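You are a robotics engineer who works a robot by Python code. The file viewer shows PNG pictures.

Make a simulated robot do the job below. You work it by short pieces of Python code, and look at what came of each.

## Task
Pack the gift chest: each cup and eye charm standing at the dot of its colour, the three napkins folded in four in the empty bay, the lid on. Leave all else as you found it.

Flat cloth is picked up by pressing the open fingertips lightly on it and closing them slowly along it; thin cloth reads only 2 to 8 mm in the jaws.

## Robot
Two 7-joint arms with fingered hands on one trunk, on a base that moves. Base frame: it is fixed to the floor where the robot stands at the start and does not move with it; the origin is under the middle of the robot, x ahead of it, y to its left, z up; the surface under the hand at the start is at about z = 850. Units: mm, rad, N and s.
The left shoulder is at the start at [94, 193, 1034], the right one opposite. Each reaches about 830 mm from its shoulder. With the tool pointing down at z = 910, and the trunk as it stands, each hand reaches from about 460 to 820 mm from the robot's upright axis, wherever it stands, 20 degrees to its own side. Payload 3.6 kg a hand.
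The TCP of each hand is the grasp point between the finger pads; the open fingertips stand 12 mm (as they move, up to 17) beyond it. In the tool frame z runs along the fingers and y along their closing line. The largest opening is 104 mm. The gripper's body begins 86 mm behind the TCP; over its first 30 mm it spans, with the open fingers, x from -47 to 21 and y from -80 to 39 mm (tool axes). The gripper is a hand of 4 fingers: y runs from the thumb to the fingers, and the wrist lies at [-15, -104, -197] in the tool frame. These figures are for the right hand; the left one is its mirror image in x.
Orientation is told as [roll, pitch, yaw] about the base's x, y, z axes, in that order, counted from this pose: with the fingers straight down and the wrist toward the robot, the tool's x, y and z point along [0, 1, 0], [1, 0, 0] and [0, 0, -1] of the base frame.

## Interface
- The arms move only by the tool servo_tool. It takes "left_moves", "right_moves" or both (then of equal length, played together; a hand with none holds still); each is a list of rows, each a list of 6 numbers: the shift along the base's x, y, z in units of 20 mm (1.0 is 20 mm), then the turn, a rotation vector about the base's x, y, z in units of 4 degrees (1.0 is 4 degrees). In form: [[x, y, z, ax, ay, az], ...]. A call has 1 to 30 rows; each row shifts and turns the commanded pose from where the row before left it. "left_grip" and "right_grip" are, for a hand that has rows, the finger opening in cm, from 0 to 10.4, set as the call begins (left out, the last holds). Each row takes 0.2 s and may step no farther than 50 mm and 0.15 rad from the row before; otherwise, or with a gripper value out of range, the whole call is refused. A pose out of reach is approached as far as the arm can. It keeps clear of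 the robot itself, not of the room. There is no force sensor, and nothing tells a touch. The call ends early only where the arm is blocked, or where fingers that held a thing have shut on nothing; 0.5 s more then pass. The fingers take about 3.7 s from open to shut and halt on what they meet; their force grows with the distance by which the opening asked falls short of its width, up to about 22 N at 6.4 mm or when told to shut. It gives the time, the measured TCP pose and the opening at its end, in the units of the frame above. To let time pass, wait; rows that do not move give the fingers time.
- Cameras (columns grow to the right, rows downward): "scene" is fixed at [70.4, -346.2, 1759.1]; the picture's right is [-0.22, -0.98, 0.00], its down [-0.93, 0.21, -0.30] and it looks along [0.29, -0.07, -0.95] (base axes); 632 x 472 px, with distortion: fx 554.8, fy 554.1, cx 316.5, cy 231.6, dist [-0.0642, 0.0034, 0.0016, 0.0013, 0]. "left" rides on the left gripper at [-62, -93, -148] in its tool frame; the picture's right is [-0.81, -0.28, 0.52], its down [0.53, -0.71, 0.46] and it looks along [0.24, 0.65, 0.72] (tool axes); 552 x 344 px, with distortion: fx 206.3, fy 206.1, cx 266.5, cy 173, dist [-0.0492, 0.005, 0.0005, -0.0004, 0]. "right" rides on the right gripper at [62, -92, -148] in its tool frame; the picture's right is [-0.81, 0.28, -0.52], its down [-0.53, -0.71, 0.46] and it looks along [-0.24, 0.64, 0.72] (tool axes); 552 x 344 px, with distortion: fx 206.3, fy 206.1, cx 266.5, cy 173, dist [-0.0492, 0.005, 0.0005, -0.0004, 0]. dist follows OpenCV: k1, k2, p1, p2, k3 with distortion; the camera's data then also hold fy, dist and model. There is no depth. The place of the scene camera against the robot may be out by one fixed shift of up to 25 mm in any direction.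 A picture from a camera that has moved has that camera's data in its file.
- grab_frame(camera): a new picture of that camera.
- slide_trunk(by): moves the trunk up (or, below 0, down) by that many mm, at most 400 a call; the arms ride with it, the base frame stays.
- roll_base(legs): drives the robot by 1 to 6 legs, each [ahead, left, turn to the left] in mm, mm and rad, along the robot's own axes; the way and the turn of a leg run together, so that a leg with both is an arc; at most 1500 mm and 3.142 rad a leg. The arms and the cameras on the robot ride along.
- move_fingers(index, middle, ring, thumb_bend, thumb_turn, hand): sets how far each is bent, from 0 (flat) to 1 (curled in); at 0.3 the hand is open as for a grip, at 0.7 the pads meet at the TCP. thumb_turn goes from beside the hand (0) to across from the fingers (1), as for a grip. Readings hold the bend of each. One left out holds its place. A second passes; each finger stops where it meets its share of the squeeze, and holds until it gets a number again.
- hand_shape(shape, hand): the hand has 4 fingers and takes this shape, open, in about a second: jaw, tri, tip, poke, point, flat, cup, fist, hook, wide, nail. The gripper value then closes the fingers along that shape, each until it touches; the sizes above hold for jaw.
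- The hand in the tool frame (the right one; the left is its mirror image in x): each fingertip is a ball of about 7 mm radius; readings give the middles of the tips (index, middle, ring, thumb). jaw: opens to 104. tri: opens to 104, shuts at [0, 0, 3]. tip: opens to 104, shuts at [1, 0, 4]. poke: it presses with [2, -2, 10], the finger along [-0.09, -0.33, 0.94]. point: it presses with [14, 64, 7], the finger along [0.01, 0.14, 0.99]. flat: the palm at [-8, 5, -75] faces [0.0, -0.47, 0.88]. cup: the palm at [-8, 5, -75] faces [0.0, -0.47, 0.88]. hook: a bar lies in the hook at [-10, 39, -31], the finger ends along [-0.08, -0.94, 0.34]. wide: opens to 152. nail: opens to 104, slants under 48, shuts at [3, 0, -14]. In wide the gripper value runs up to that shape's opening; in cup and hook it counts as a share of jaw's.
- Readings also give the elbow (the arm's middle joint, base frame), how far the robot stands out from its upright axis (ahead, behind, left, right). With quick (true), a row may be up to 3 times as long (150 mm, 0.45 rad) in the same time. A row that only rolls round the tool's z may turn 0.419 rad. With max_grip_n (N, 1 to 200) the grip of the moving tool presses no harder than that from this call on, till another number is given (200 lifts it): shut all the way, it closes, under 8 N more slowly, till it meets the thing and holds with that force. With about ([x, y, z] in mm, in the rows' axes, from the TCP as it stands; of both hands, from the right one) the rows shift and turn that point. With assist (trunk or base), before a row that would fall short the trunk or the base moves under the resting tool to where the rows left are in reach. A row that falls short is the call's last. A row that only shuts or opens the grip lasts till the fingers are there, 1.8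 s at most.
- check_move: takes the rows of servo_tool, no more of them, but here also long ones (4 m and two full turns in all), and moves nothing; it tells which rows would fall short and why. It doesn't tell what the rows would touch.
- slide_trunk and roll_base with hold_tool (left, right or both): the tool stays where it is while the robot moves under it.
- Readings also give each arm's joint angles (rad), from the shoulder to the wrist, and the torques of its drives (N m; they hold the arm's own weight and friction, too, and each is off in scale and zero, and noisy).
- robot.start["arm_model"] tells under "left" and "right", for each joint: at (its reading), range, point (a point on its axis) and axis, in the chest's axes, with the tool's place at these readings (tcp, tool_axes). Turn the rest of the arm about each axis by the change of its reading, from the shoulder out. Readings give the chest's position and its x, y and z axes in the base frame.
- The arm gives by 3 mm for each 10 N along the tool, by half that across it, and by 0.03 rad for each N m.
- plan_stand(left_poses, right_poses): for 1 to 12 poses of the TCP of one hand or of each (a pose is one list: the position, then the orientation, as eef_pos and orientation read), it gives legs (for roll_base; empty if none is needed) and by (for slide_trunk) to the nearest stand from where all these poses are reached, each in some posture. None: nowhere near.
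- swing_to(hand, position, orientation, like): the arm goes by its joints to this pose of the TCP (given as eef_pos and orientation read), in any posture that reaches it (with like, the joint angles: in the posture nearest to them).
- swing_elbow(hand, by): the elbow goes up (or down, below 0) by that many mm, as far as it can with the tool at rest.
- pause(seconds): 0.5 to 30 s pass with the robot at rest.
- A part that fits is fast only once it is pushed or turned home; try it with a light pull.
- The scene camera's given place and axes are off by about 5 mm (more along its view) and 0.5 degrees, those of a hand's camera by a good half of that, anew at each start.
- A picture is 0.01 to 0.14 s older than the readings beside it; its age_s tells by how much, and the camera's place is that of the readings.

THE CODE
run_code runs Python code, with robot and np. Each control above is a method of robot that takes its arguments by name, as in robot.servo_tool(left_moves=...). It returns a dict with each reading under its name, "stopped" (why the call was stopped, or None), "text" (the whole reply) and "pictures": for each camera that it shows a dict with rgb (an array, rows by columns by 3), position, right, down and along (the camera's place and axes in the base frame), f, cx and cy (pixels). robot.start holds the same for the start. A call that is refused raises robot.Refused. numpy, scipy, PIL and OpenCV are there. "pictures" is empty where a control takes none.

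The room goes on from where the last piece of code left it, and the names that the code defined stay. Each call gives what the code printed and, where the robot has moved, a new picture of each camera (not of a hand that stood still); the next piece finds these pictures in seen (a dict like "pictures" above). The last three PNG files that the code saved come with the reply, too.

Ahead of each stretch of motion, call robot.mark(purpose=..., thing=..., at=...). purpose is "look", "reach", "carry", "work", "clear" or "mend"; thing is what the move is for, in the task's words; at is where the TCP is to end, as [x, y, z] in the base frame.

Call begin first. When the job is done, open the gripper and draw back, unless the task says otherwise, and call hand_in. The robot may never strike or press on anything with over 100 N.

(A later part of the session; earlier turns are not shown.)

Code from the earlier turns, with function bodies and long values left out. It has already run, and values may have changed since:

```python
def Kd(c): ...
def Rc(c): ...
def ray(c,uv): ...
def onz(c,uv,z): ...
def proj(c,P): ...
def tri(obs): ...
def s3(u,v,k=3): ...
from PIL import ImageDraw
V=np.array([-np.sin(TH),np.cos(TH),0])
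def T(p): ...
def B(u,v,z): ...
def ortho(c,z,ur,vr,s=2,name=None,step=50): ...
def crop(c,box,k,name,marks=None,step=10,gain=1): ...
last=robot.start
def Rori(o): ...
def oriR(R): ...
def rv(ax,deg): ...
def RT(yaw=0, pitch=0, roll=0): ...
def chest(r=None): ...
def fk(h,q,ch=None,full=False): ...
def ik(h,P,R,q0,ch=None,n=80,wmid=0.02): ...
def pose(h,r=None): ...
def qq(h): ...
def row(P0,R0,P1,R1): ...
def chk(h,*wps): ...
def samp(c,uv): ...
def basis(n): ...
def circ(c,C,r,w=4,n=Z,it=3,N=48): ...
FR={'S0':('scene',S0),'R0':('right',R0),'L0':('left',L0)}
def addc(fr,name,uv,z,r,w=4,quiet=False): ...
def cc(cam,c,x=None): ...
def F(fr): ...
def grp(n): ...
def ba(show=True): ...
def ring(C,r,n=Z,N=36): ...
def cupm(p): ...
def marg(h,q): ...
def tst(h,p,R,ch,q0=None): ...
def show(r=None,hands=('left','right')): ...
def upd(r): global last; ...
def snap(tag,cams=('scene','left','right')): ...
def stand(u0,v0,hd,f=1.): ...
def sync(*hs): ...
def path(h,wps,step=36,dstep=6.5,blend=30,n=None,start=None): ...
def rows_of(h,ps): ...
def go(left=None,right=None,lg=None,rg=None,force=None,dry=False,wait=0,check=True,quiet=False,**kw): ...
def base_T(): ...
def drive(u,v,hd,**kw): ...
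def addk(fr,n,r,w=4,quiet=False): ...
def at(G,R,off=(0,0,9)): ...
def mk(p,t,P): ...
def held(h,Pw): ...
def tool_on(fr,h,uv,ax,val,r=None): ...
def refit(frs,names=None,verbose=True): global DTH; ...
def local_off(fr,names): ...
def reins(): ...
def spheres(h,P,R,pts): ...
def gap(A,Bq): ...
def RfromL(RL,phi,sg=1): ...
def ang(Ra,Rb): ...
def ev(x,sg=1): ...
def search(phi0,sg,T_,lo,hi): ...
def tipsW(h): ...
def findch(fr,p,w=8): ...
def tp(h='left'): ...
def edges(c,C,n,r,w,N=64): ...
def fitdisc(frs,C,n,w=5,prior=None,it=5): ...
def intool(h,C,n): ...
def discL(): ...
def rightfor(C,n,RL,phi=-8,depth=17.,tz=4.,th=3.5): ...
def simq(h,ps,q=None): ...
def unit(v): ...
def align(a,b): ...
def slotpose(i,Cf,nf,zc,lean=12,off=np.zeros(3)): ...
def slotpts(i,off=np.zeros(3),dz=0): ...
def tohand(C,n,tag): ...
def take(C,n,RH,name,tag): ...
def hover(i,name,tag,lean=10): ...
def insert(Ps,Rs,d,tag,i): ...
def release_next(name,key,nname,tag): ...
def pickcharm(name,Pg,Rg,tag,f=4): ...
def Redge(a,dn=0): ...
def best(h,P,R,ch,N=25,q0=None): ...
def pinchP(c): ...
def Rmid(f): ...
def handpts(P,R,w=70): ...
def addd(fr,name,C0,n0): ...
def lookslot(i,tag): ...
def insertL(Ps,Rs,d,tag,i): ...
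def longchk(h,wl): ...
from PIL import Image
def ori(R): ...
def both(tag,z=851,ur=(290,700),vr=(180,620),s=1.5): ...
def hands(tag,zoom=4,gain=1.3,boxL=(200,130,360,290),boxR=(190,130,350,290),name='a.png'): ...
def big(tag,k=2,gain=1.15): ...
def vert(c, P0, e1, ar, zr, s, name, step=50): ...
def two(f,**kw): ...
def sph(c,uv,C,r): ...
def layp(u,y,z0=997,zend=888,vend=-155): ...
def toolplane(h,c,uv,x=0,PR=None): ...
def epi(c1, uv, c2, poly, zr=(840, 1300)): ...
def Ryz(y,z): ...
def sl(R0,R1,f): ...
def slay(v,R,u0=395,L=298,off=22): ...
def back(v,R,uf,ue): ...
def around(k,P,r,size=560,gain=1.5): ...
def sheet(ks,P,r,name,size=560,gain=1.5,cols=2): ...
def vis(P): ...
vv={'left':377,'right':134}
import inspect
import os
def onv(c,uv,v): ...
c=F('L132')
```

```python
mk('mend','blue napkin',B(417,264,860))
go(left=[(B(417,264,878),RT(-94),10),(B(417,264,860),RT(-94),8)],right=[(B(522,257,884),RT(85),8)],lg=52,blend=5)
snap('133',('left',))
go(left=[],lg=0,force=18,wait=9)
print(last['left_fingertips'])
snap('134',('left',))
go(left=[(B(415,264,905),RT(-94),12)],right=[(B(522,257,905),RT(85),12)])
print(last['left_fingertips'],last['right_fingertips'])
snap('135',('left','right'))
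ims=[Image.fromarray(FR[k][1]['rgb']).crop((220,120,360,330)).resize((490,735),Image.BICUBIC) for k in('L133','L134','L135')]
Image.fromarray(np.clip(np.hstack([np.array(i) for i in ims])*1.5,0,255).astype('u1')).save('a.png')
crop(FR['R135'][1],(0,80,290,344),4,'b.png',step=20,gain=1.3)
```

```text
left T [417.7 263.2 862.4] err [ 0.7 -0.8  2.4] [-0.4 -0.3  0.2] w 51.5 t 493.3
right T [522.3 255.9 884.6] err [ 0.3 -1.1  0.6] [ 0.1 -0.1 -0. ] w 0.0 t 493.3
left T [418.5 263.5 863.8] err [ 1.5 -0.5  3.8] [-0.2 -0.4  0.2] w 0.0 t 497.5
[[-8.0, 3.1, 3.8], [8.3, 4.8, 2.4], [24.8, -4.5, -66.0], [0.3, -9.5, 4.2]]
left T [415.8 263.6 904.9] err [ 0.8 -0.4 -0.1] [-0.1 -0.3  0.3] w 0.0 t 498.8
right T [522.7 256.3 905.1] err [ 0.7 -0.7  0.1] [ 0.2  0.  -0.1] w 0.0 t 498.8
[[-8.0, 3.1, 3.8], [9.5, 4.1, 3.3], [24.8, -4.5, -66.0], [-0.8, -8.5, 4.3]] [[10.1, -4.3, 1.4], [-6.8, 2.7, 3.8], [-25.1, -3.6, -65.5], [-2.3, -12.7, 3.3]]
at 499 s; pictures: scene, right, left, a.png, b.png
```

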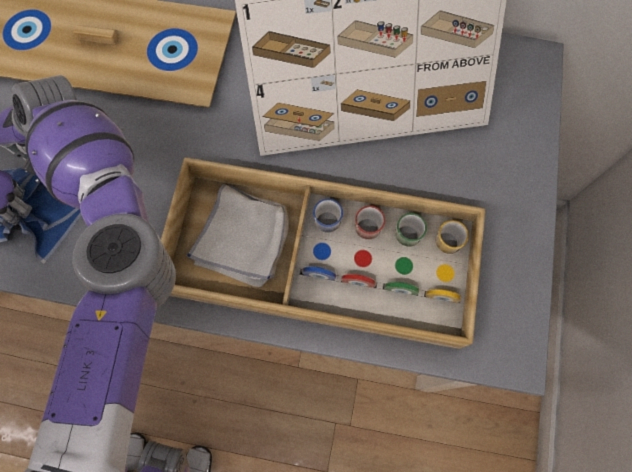

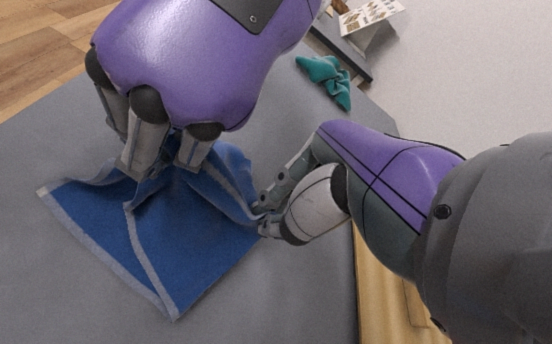

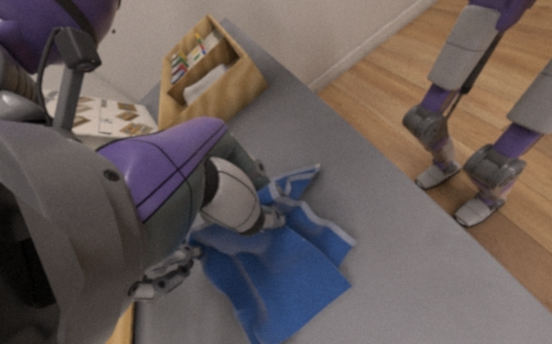

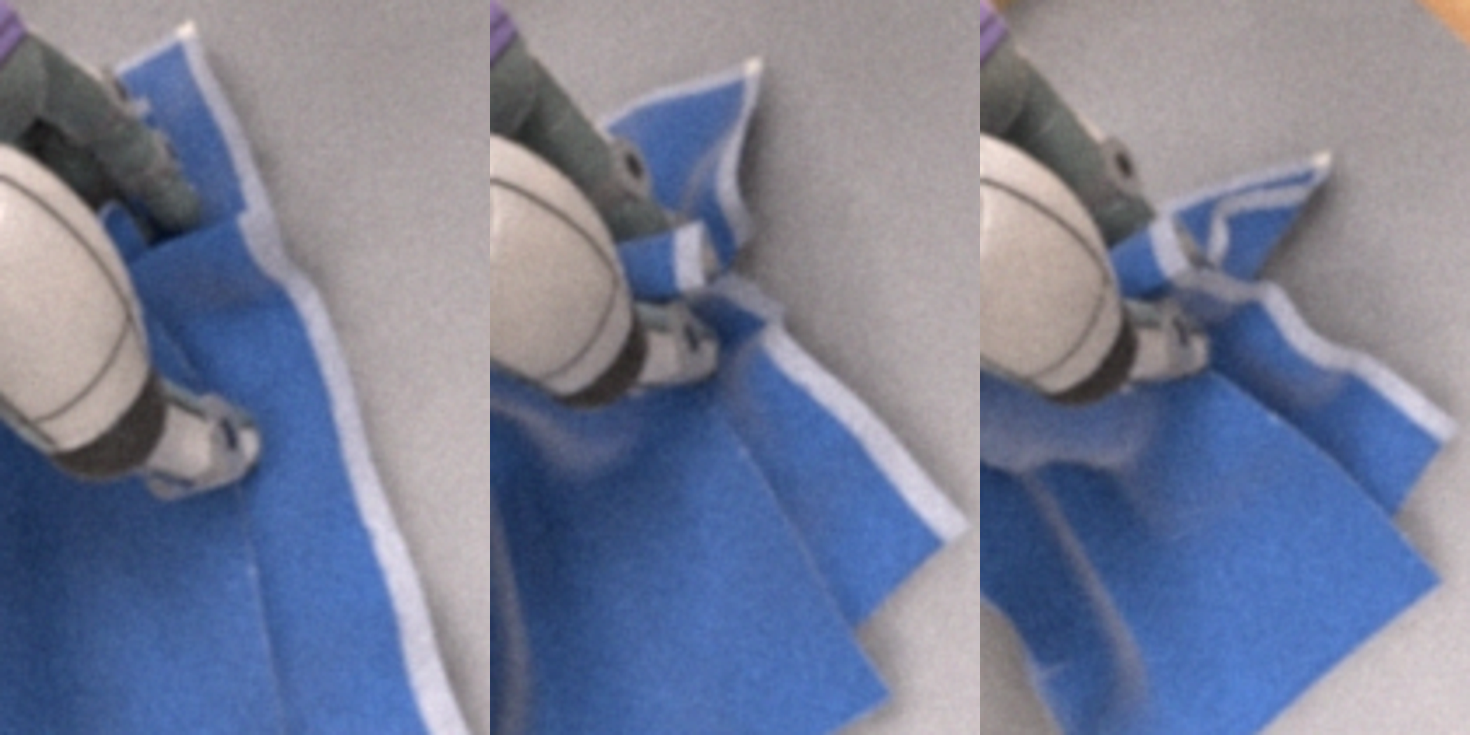

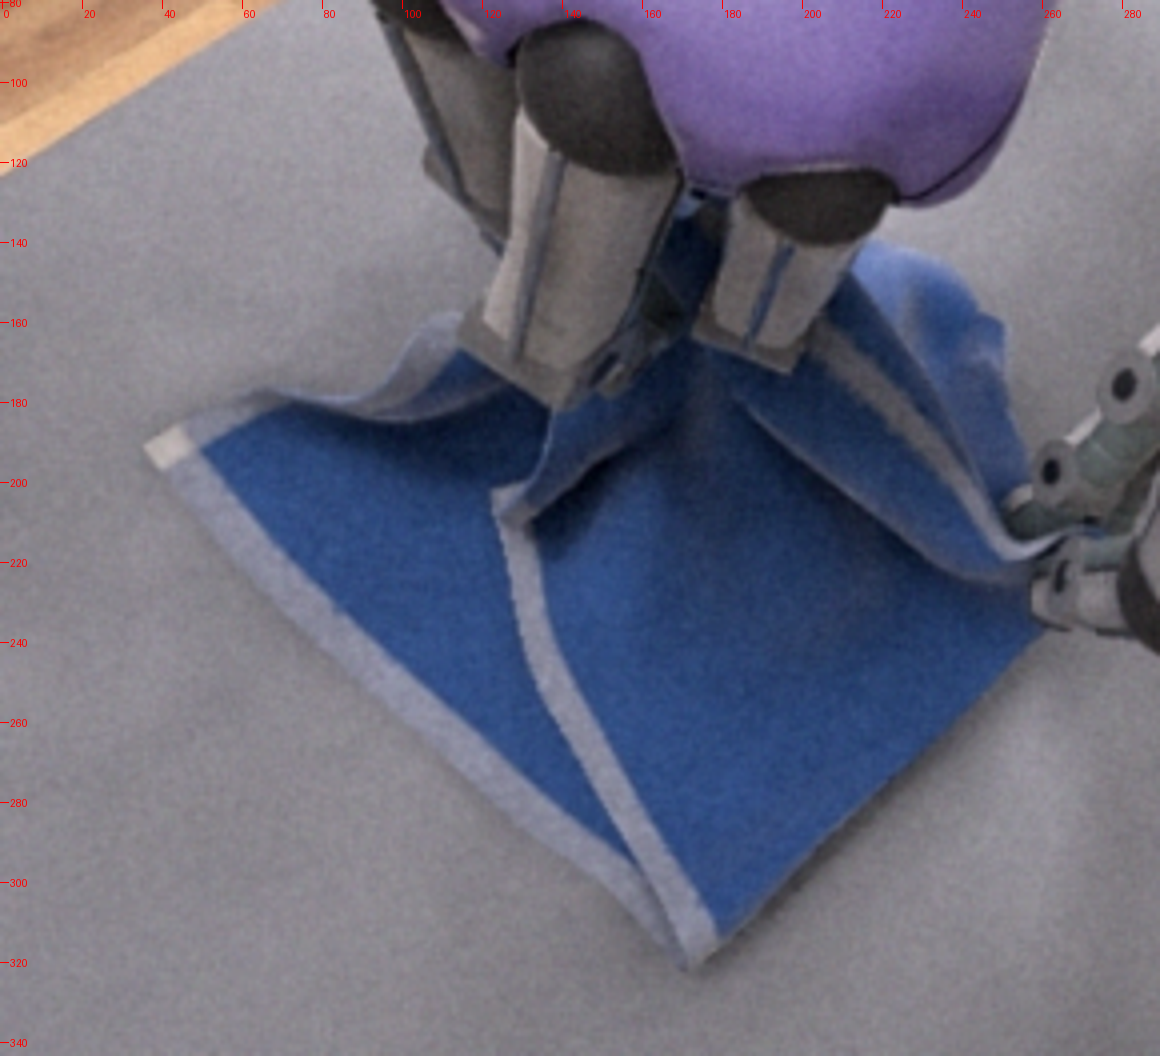

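```python
ortho(F('R135'),853,(300,600),(130,420),2.4,'c.png');ortho(F('L135'),853,(300,600),(130,420),2.4,'d.png')
Image.fromarray(np.hstack([np.array(Image.open('c.png')),np.array(Image.open('d.png'))])).save('c.png');os.remove('d.png')
cl,cr=F('L135'),F('R135')
print('bottom right',tri([(cl,(318,165)),(cr,(38,191))]))
for nm,c,uv in [('BR',cr,(38,191)),('TR',cr,(123,202)),('BL',cl,(356,245)),('TL',cl,(351,286)),('foldR',cr,(172,322))]:
    print(nm,[np.round(T(onz(c,uv,z))) for z in (853,862,875)])
crop(FR['L135'][1],(170,140,380,344),5,'a.png',step=20,gain=1.5)
```

```text
bottom right (array([414.2,  55. , 852.1]), [0.6, 1.2])
BR [array([358., 215., 853.]), array([362., 212., 862.]), array([368., 209., 875.])]
TR [array([411., 232., 853.]), array([413., 229., 862.]), array([416., 225., 875.])]
BL [array([374., 312., 853.]), array([373., 315., 862.]), array([372., 318., 875.])]
TL [array([396., 338., 853.]), array([394., 339., 862.]), array([392., 341., 875.])]
foldR [array([489., 162., 853.]), array([487., 162., 862.]), array([485., 163., 875.])]
at 499 s; pictures: c.png, a.png
```

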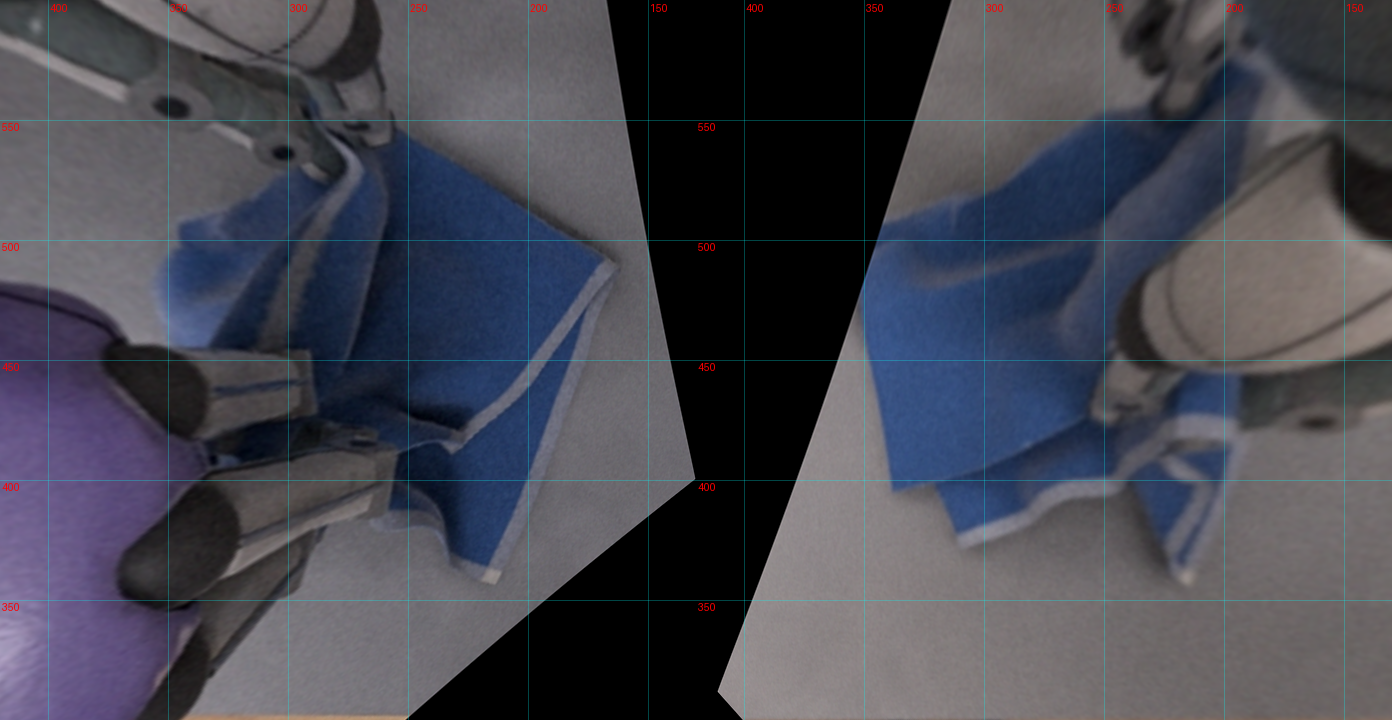

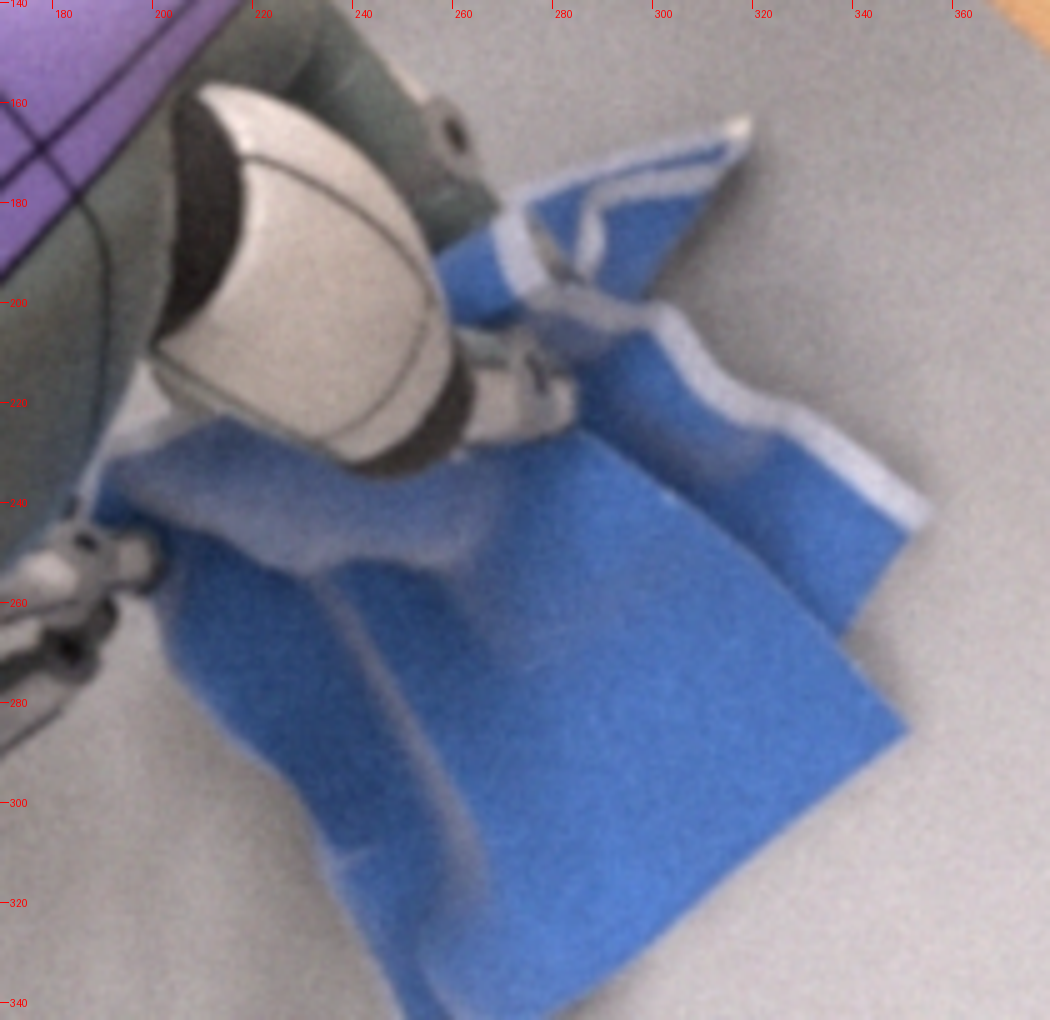

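```python
print(vv)
ortho(F('S127'),862,(330,590),(-230,30),3,'a.png') if 'S127' in FR else None
snap('135',('scene',))
ortho(F('S135'),866,(330,590),(-230,30),3,'a.png')
```

```text
{'left': 377, 'right': 134}
at 499 s; pictures: a.png
```

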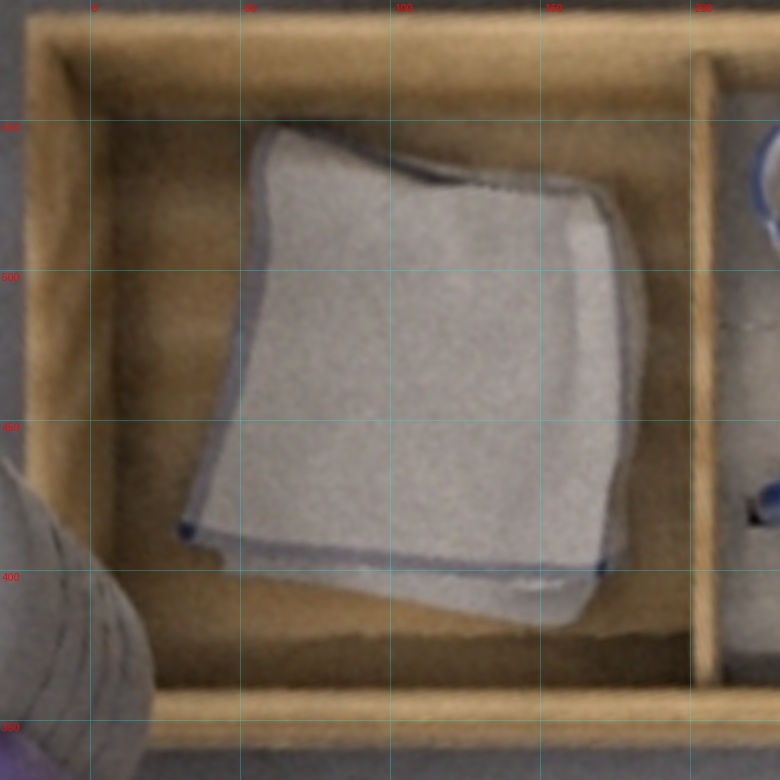

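```python
mk('mend','blue napkin',B(422,264,864))
go(left=[(B(420,264,880),RT(-94),14),(B(422,264,864),RT(-94),9)],right=[(B(528,257,880),RT(85),14),(B(530,257,865),RT(85),9)],blend=8)
snap('136',('left','right'))
go(left=[],right=[],lg=100,rg=70,wait=6)
snap('137',('left','right'))
ims=[Image.fromarray(FR[k][1]['rgb']).crop((200,100,400,344)).resize((600,732),Image.BICUBIC) for k in('L136','L137')]
Image.fromarray(np.clip(np.hstack([np.array(i) for i in ims])*1.4,0,255).astype('u1')).save('a.png')
ortho(F('R137'),853,(300,600),(110,420),2.2,'c.png');ortho(F('L137'),853,(300,600),(110,420),2.2,'d.png')
Image.fromarray(np.hstack([np.array(Image.open('c.png')),np.array(Image.open('d.png'))])).save('c.png');os.remove('d.png')
```

```text
left T [422.9 263.3 864.9] err [ 0.9 -0.7  0.9] [-0.2 -0.4  0.2] w 0.0 t 500.3
right T [530.8 256.6 866.8] err [ 0.8 -0.4  1.8] [ 0.2  0.  -0. ] w 0.0 t 500.3
left T [422.8 263.5 863.7] err [ 0.8 -0.5 -0.3] [-0.1 -0.3  0.2] w 99.1 t 502.7
right T [531.2 256.2 865.2] err [ 1.2 -0.8  0.2] [ 0.1 -0.1 -0. ] w 68.5 t 502.7
at 503 s; pictures: scene, right, left, a.png, c.png
```

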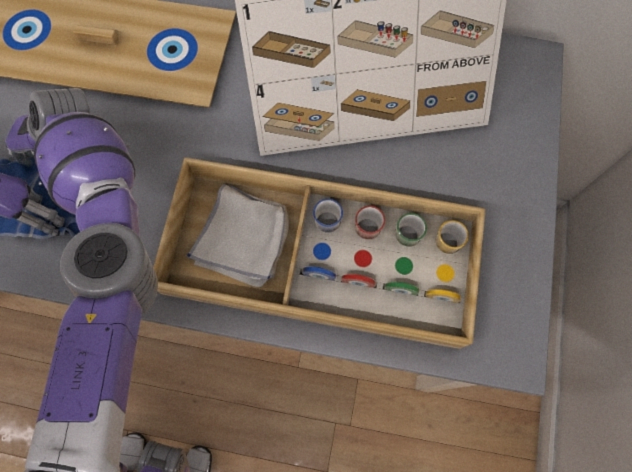

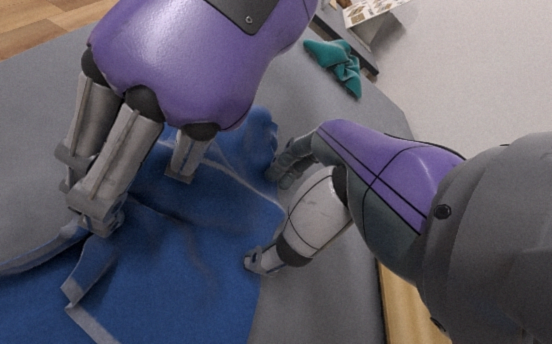

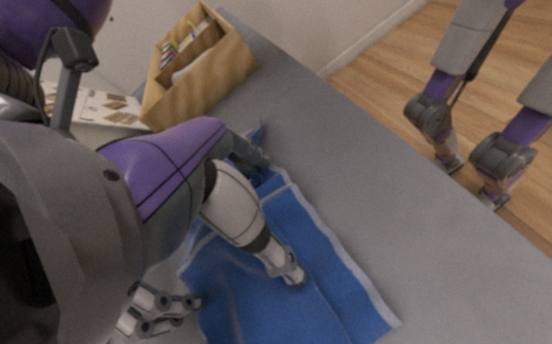

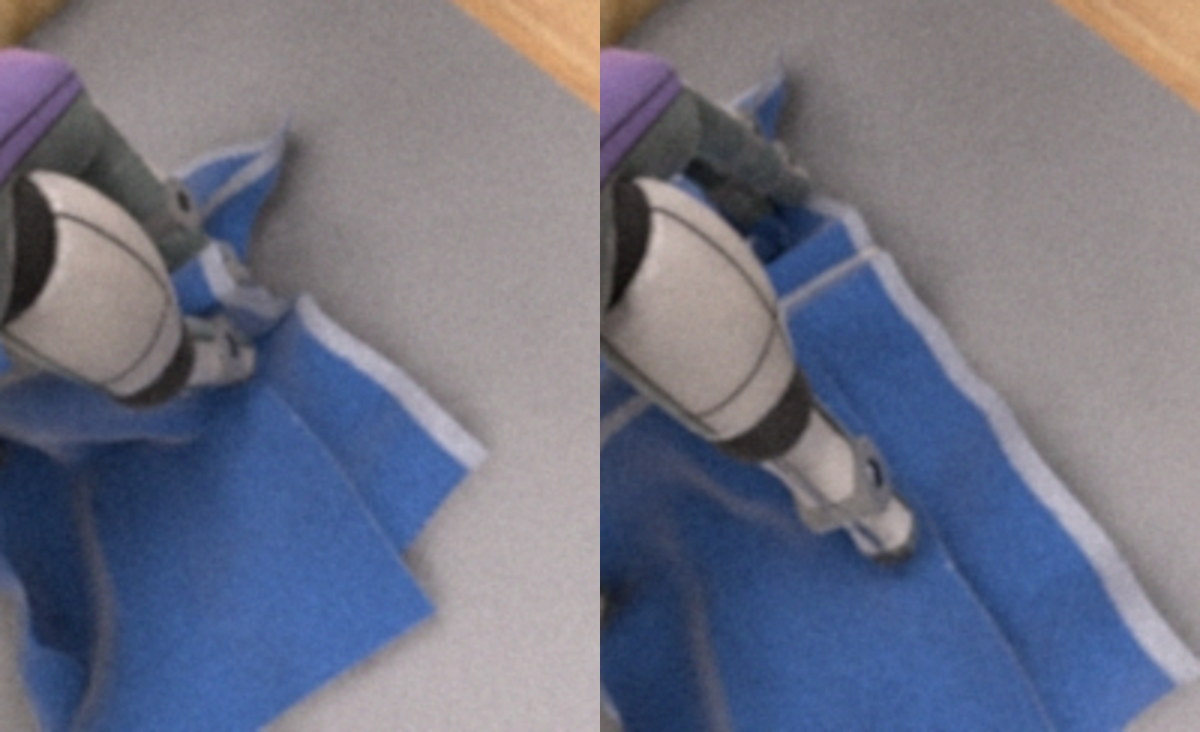

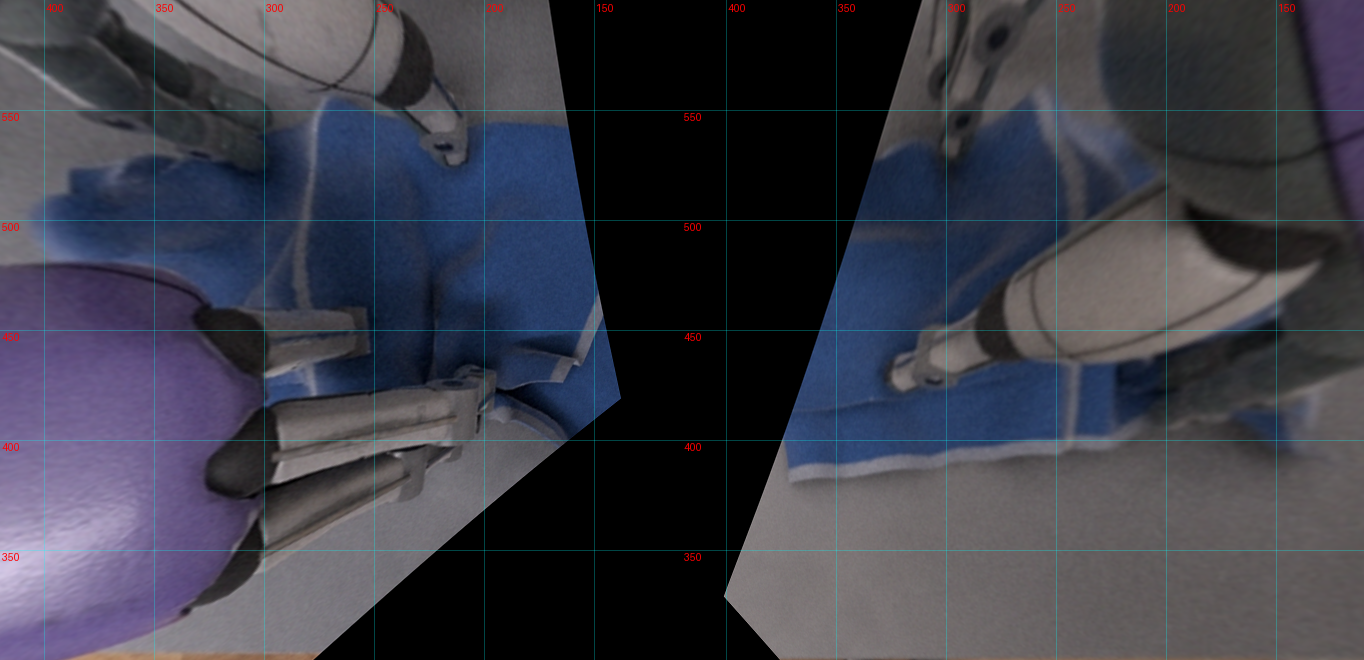

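```python
mk('mend','blue napkin',B(392,355,915))
wl=[(B(422,264,895),RT(-94),16),(B(408,320,925),RT(-55)),(B(392,355,920),RT(-15))]
wr=[(B(530,257,895),RT(85),16),(B(490,170,930),RT(55)),(B(400,145,925),RT(15))]
go(left=[(B(422,264,884),RT(-94),14)],right=[(B(530,257,884),RT(85),14)],quiet=True)
go(left=wl[1:],right=wr[1:],lg=40,rg=40,blend=20)
snap('138',('left','right'))
ortho(F('R138'),853,(320,600),(80,420),2,'c.png');ortho(F('L138'),853,(320,600),(80,420),2,'d.png')
Image.fromarray(np.hstack([np.array(Image.open('d.png')),np.array(Image.open('c.png'))])).save('c.png');os.remove('d.png')
big('138')
```

```text
left T [393.3 354.4 920.2] err [ 1.3 -0.6  0.2] [-0.1 -0.1  0.3] w 38.4 t 506.8
right T [401.  144.4 925.5] err [ 1.  -0.6  0.5] [-0.1 -0.2 -0. ] w 39.3 t 506.8
at 507 s; pictures: scene, right, left, c.png, a.png, b.png
```

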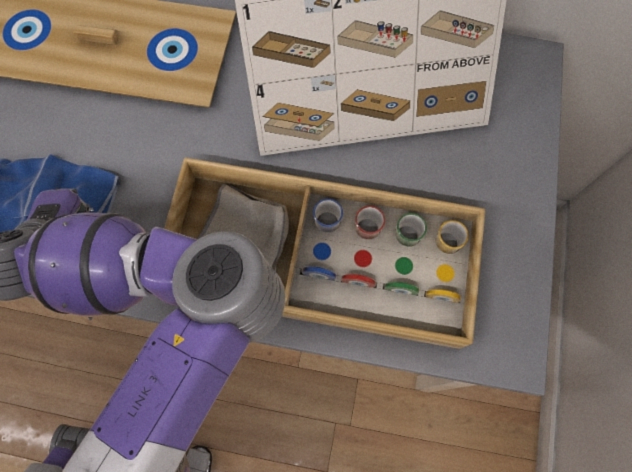

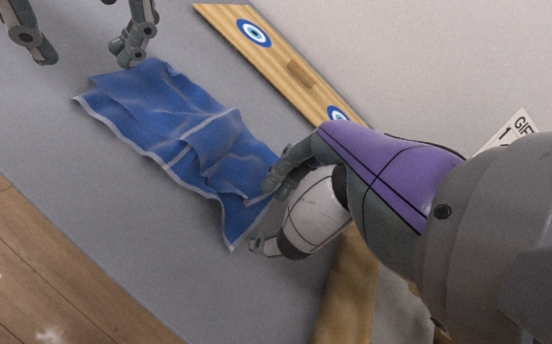

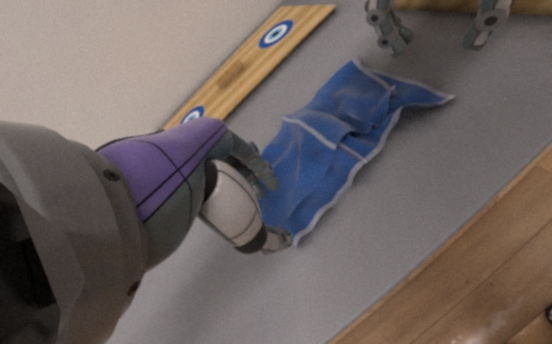

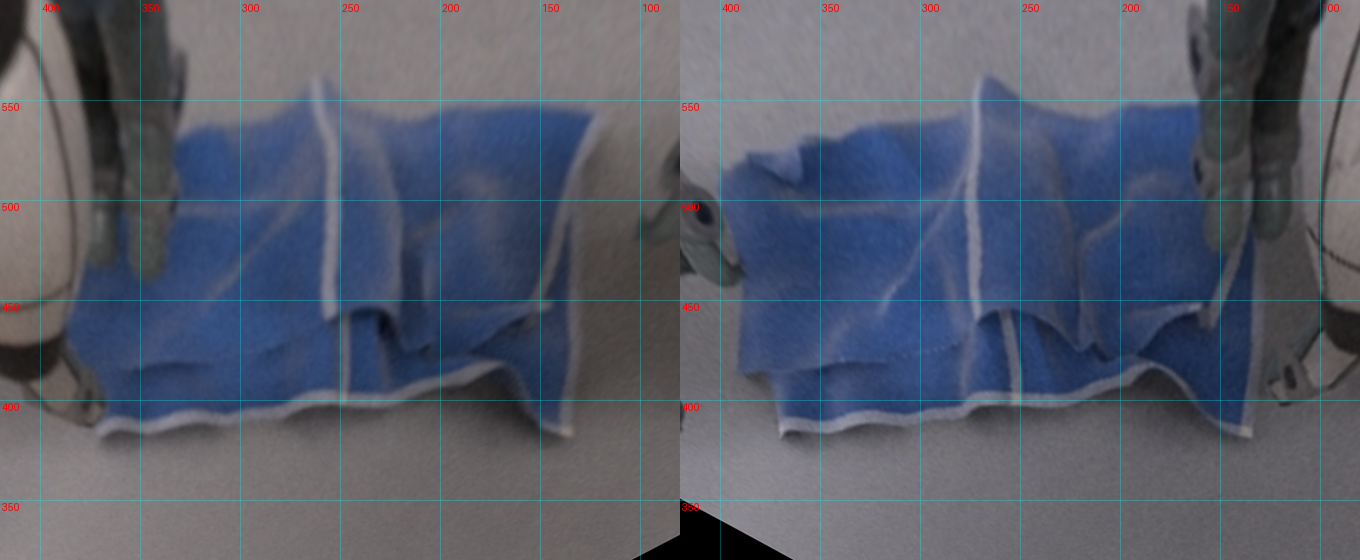

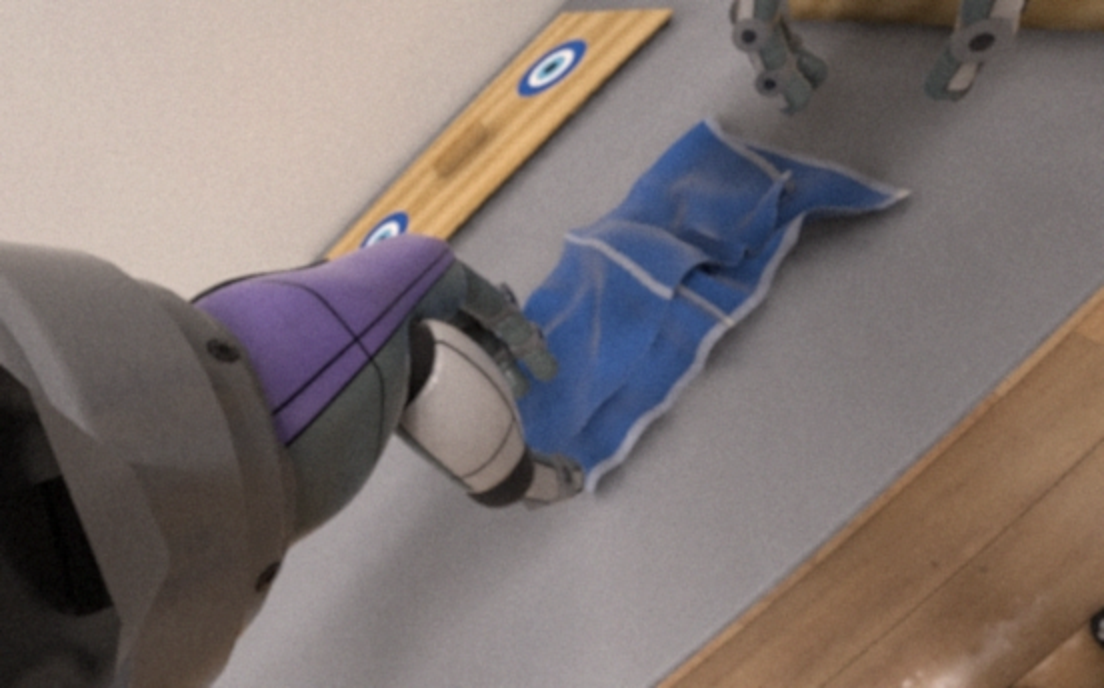

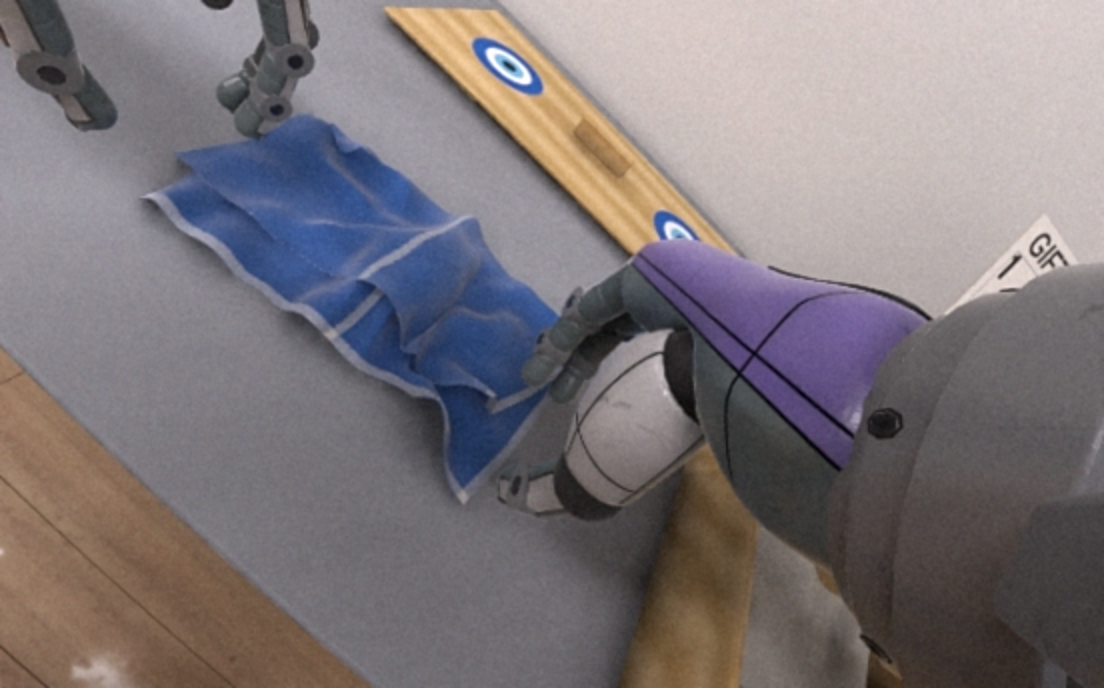

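```python
cl,cr=F('L138'),F('R138')
for nm,a,b in [('TR',(394,88),(247,205)),('BR',(455,97),(232,252)),('BL',(295,247),(71,99)),('wave',(402,107),(219,198))]:
    p,e=tri([(cl,a),(cr,b)]);print(nm,T(p),e)
def dirv(y): return np.array([np.cos(np.radians(y)),np.sin(np.radians(y))])
thL=np.array([387,365.]);yL=-68;pL=thL+dirv(yL)*24.5
thR=np.array([386,138.5]);yR=18;pR=thR+dirv(yR)*22.5
print(pL,pR)
def tipsT(p,y,d): 
    n=dirv(y+90);return [np.r_[p-dirv(y)*d,855],np.r_[p+dirv(y)*d+9*n,855],np.r_[p+dirv(y)*d-9*n,855]]
im=ortho(cr,853,(340,480),(100,420),4)
I=Image.fromarray(im);D=ImageDraw.Draw(I)
for t in tipsT(pL,yL,24.5)+tipsT(pR,yR,22.5):
    x=(420-t[1])*4;y=(480-t[0])*4;D.ellipse([x-20,y-20,x+20,y+20],outline=(255,0,0))
I.save('a.png')
print(longchk('left',[(B(*pL,859),RT(yL)),(B(390,365,1165),RT(-40)),(B(550,365,1000),RT(-40)),(B(410,365,868),RT(-40))]))
print(longchk('right',[(B(*pR,859),RT(yR)),(B(390,135,1165),RT(15)),(B(550,135,1000),RT(15)),(B(410,135,868),RT(15))]))
```

```text
TR [438.  154.2 858.8] [1.8, 1.7]
BR [382.9 132.7 849. ] [0.4, 0.4]
BL [383.5 373.1 847.8] [0.1, 0.1]
wave [405.  184.6 875. ] [1.1, 1.1]
[396.2 342.3] [407.4 145.5]
every row is in reach
every row is in reach
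at 507 s; pictures: scene, a.png
```

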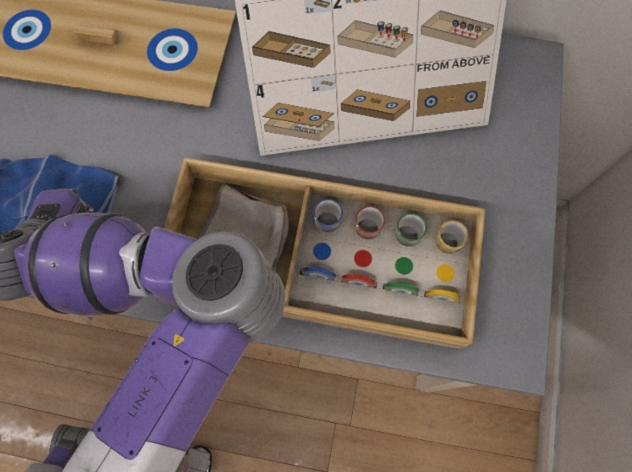

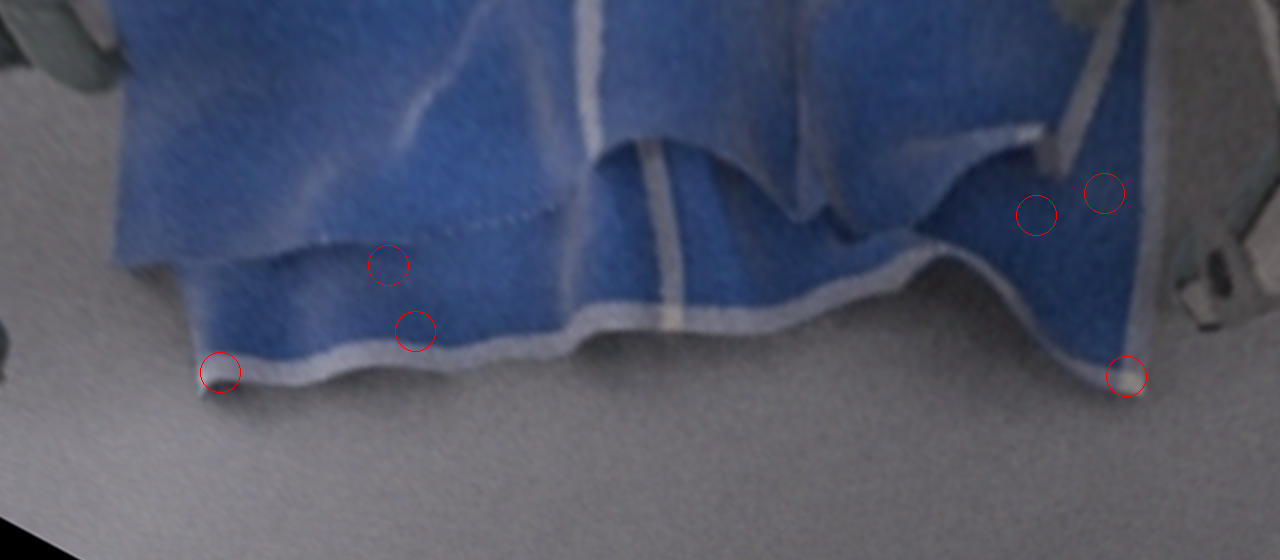

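```python
yL=-66;pL=np.array([388,364.5])+dirv(yL)*24.5-[1,-0.5]
yR=18;pR=np.array([388,139.5])+dirv(yR)*22.5-[1,-0.5]
mk('mend','blue napkin',B(*pL,859))
go(left=[(B(*pL,885),RT(yL),18),(B(*pL,859),RT(yL),10)],right=[(B(pR[0]-3,pR[1],885),RT(yR),18),(B(*pR,859),RT(yR),10)],lg=34,rg=30,blend=10)
snap('139',('left','right'))
go(left=[],right=[],lg=0,rg=0,force=18,wait=7)
go(left=[(B(pL[0]-4,pL[1]+2,900),RT(yL+8),12)],right=[(B(pR[0]-6,pR[1]-2,900),RT(yR),12)])
print(last['left_fingertips'],last['right_fingertips'])
snap('140',('left','right'));big('140')
```

```text
left T [398.4 341.4 862.2] err [ 1.4 -1.2  3.2] [-0.3 -0.3  0.2] w 33.6 t 509.7
right T [409.  146.7 861.9] err [ 0.6 -0.3  2.9] [-0.1 -0.1 -0.2] w 31.7 t 509.7
left T [398.4 341.8 860.4] err [ 1.4 -0.8  1.4] [-0.2 -0.2  0.2] w 0.0 t 513.2
right T [409.5 147.1 862.3] err [1.1 0.2 3.3] [-0.1 -0.2 -0.2] w 0.0 t 513.2
left T [394.9 345.1 899.9] err [ 1.9  0.5 -0.1] [ 0.  -0.3 -0.2] w 0.0 t 514.7
right T [403.9 144.5 900.1] err [ 1.5 -0.4  0.1] [-0.2 -0.1 -0.2] w 0.0 t 514.7
[[-9.8, 1.2, 4.2], [10.3, 0.2, 2.3], [25.1, -5.4, -62.8], [-1.6, 1.1, 0.7]] [[4.9, 2.6, 3.9], [-8.8, -3.1, 2.8], [-25.6, -3.9, -65.9], [-0.4, -6.8, 2.8]]
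at 515 s; pictures: scene, right, left, a.png, b.png
```

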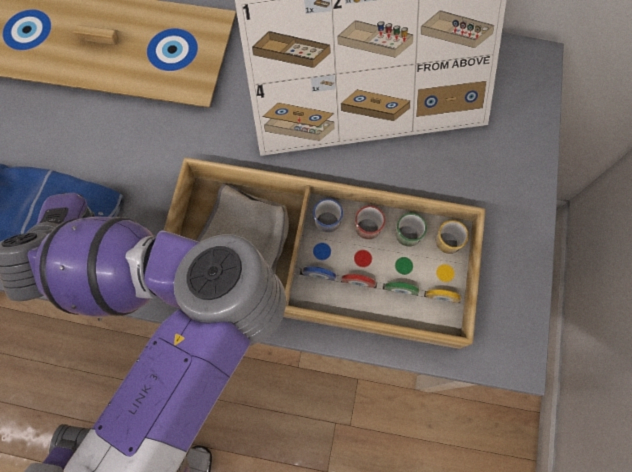

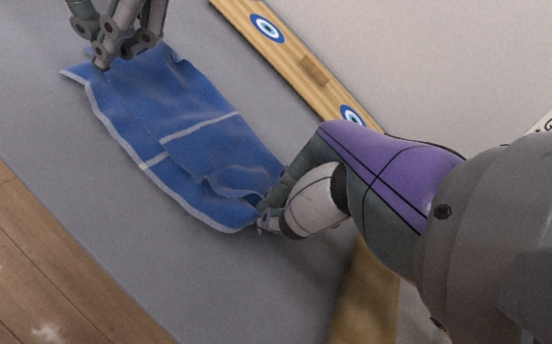

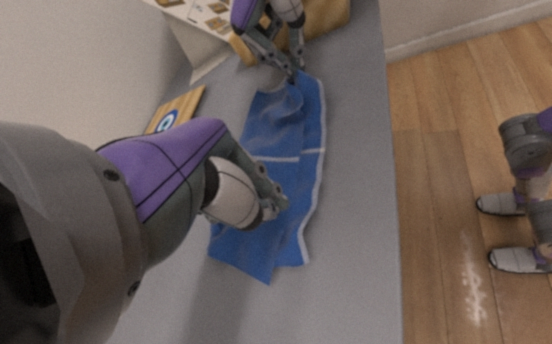

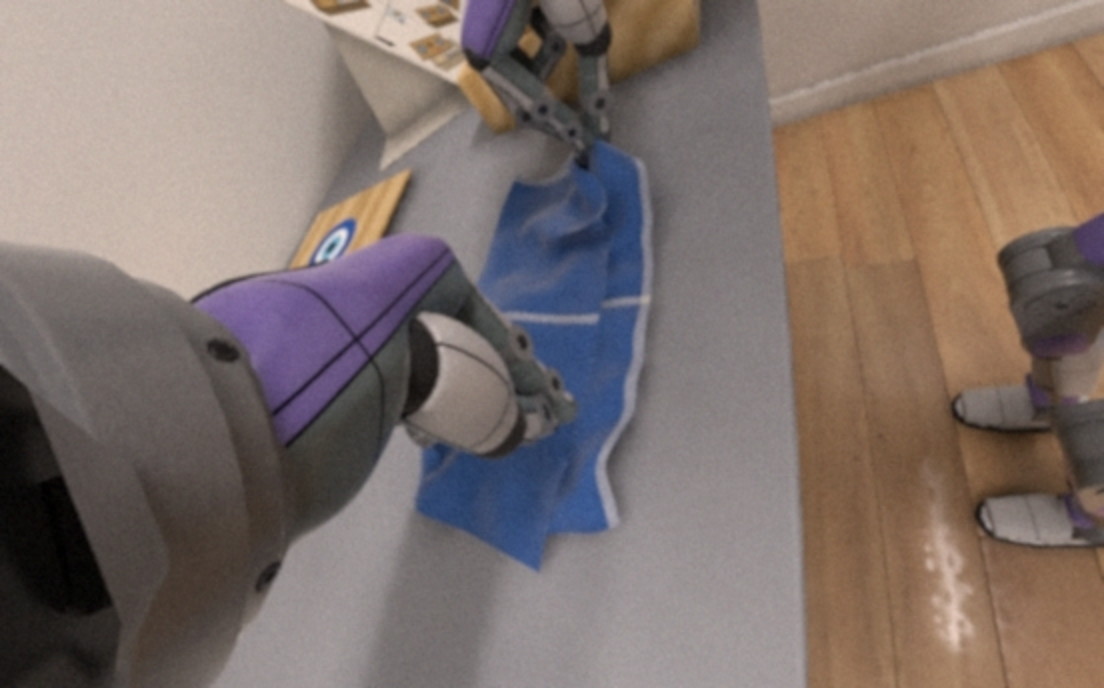

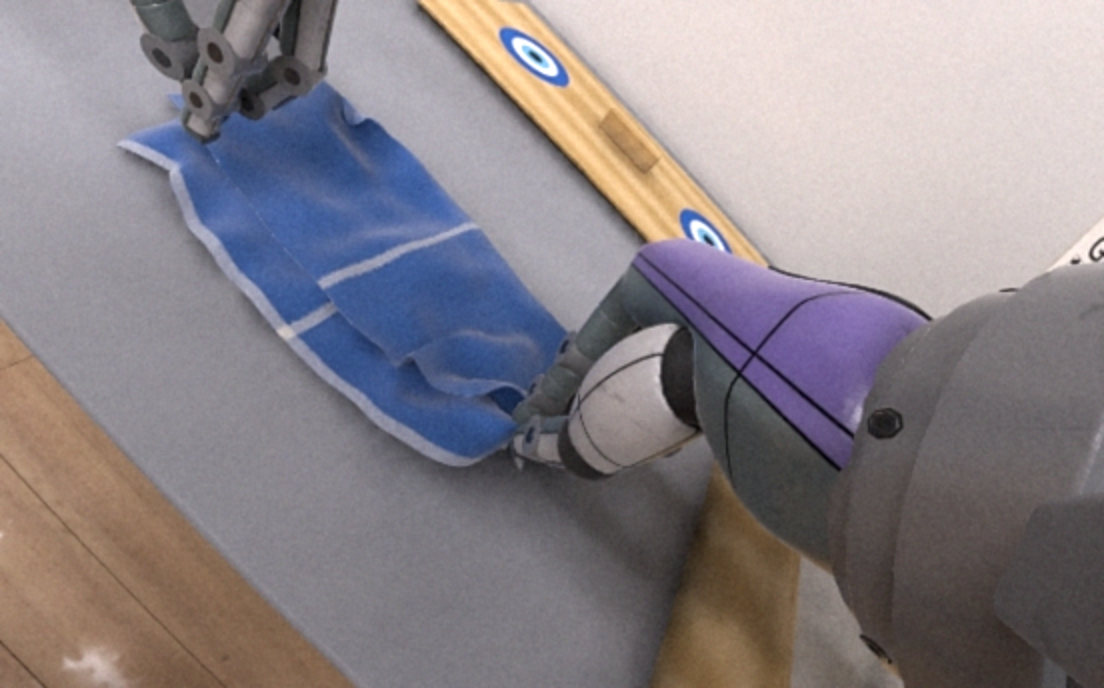

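```python
ortho(F('R140'),852,(330,560),(120,440),2.2,'c.png');ortho(F('L140'),852,(330,560),(120,440),2.2,'d.png')
Image.fromarray(np.hstack([np.array(Image.open('d.png')),np.array(Image.open('c.png'))])).save('c.png');os.remove('d.png')
ims=[Image.fromarray(FR[k][1]['rgb']).crop((220,140,340,300)).resize((600,800),Image.BICUBIC) for k in('L139','L140')]
Image.fromarray(np.clip(np.hstack([np.array(i) for i in ims])*1.4,0,255).astype('u1')).save('a.png')
ims=[Image.fromarray(FR[k][1]['rgb']).crop(b).resize((600,600),Image.BICUBIC) for k,b in(('R140',(220,170,300,250)),('L140',(265,40,335,110)))]
Image.fromarray(np.clip(np.hstack([np.array(i) for i in ims])*1.6,0,255).astype('u1')).save('b.png')
cl,cr=F('L140'),F('R140')
p,e=tri([(cl,(310,262)),(cr,(58,72))]);print(T(p),e)
```

```text
[372.7 380.5 850.7] [0.5, 0.5]
at 515 s; pictures: c.png, a.png, b.png
```

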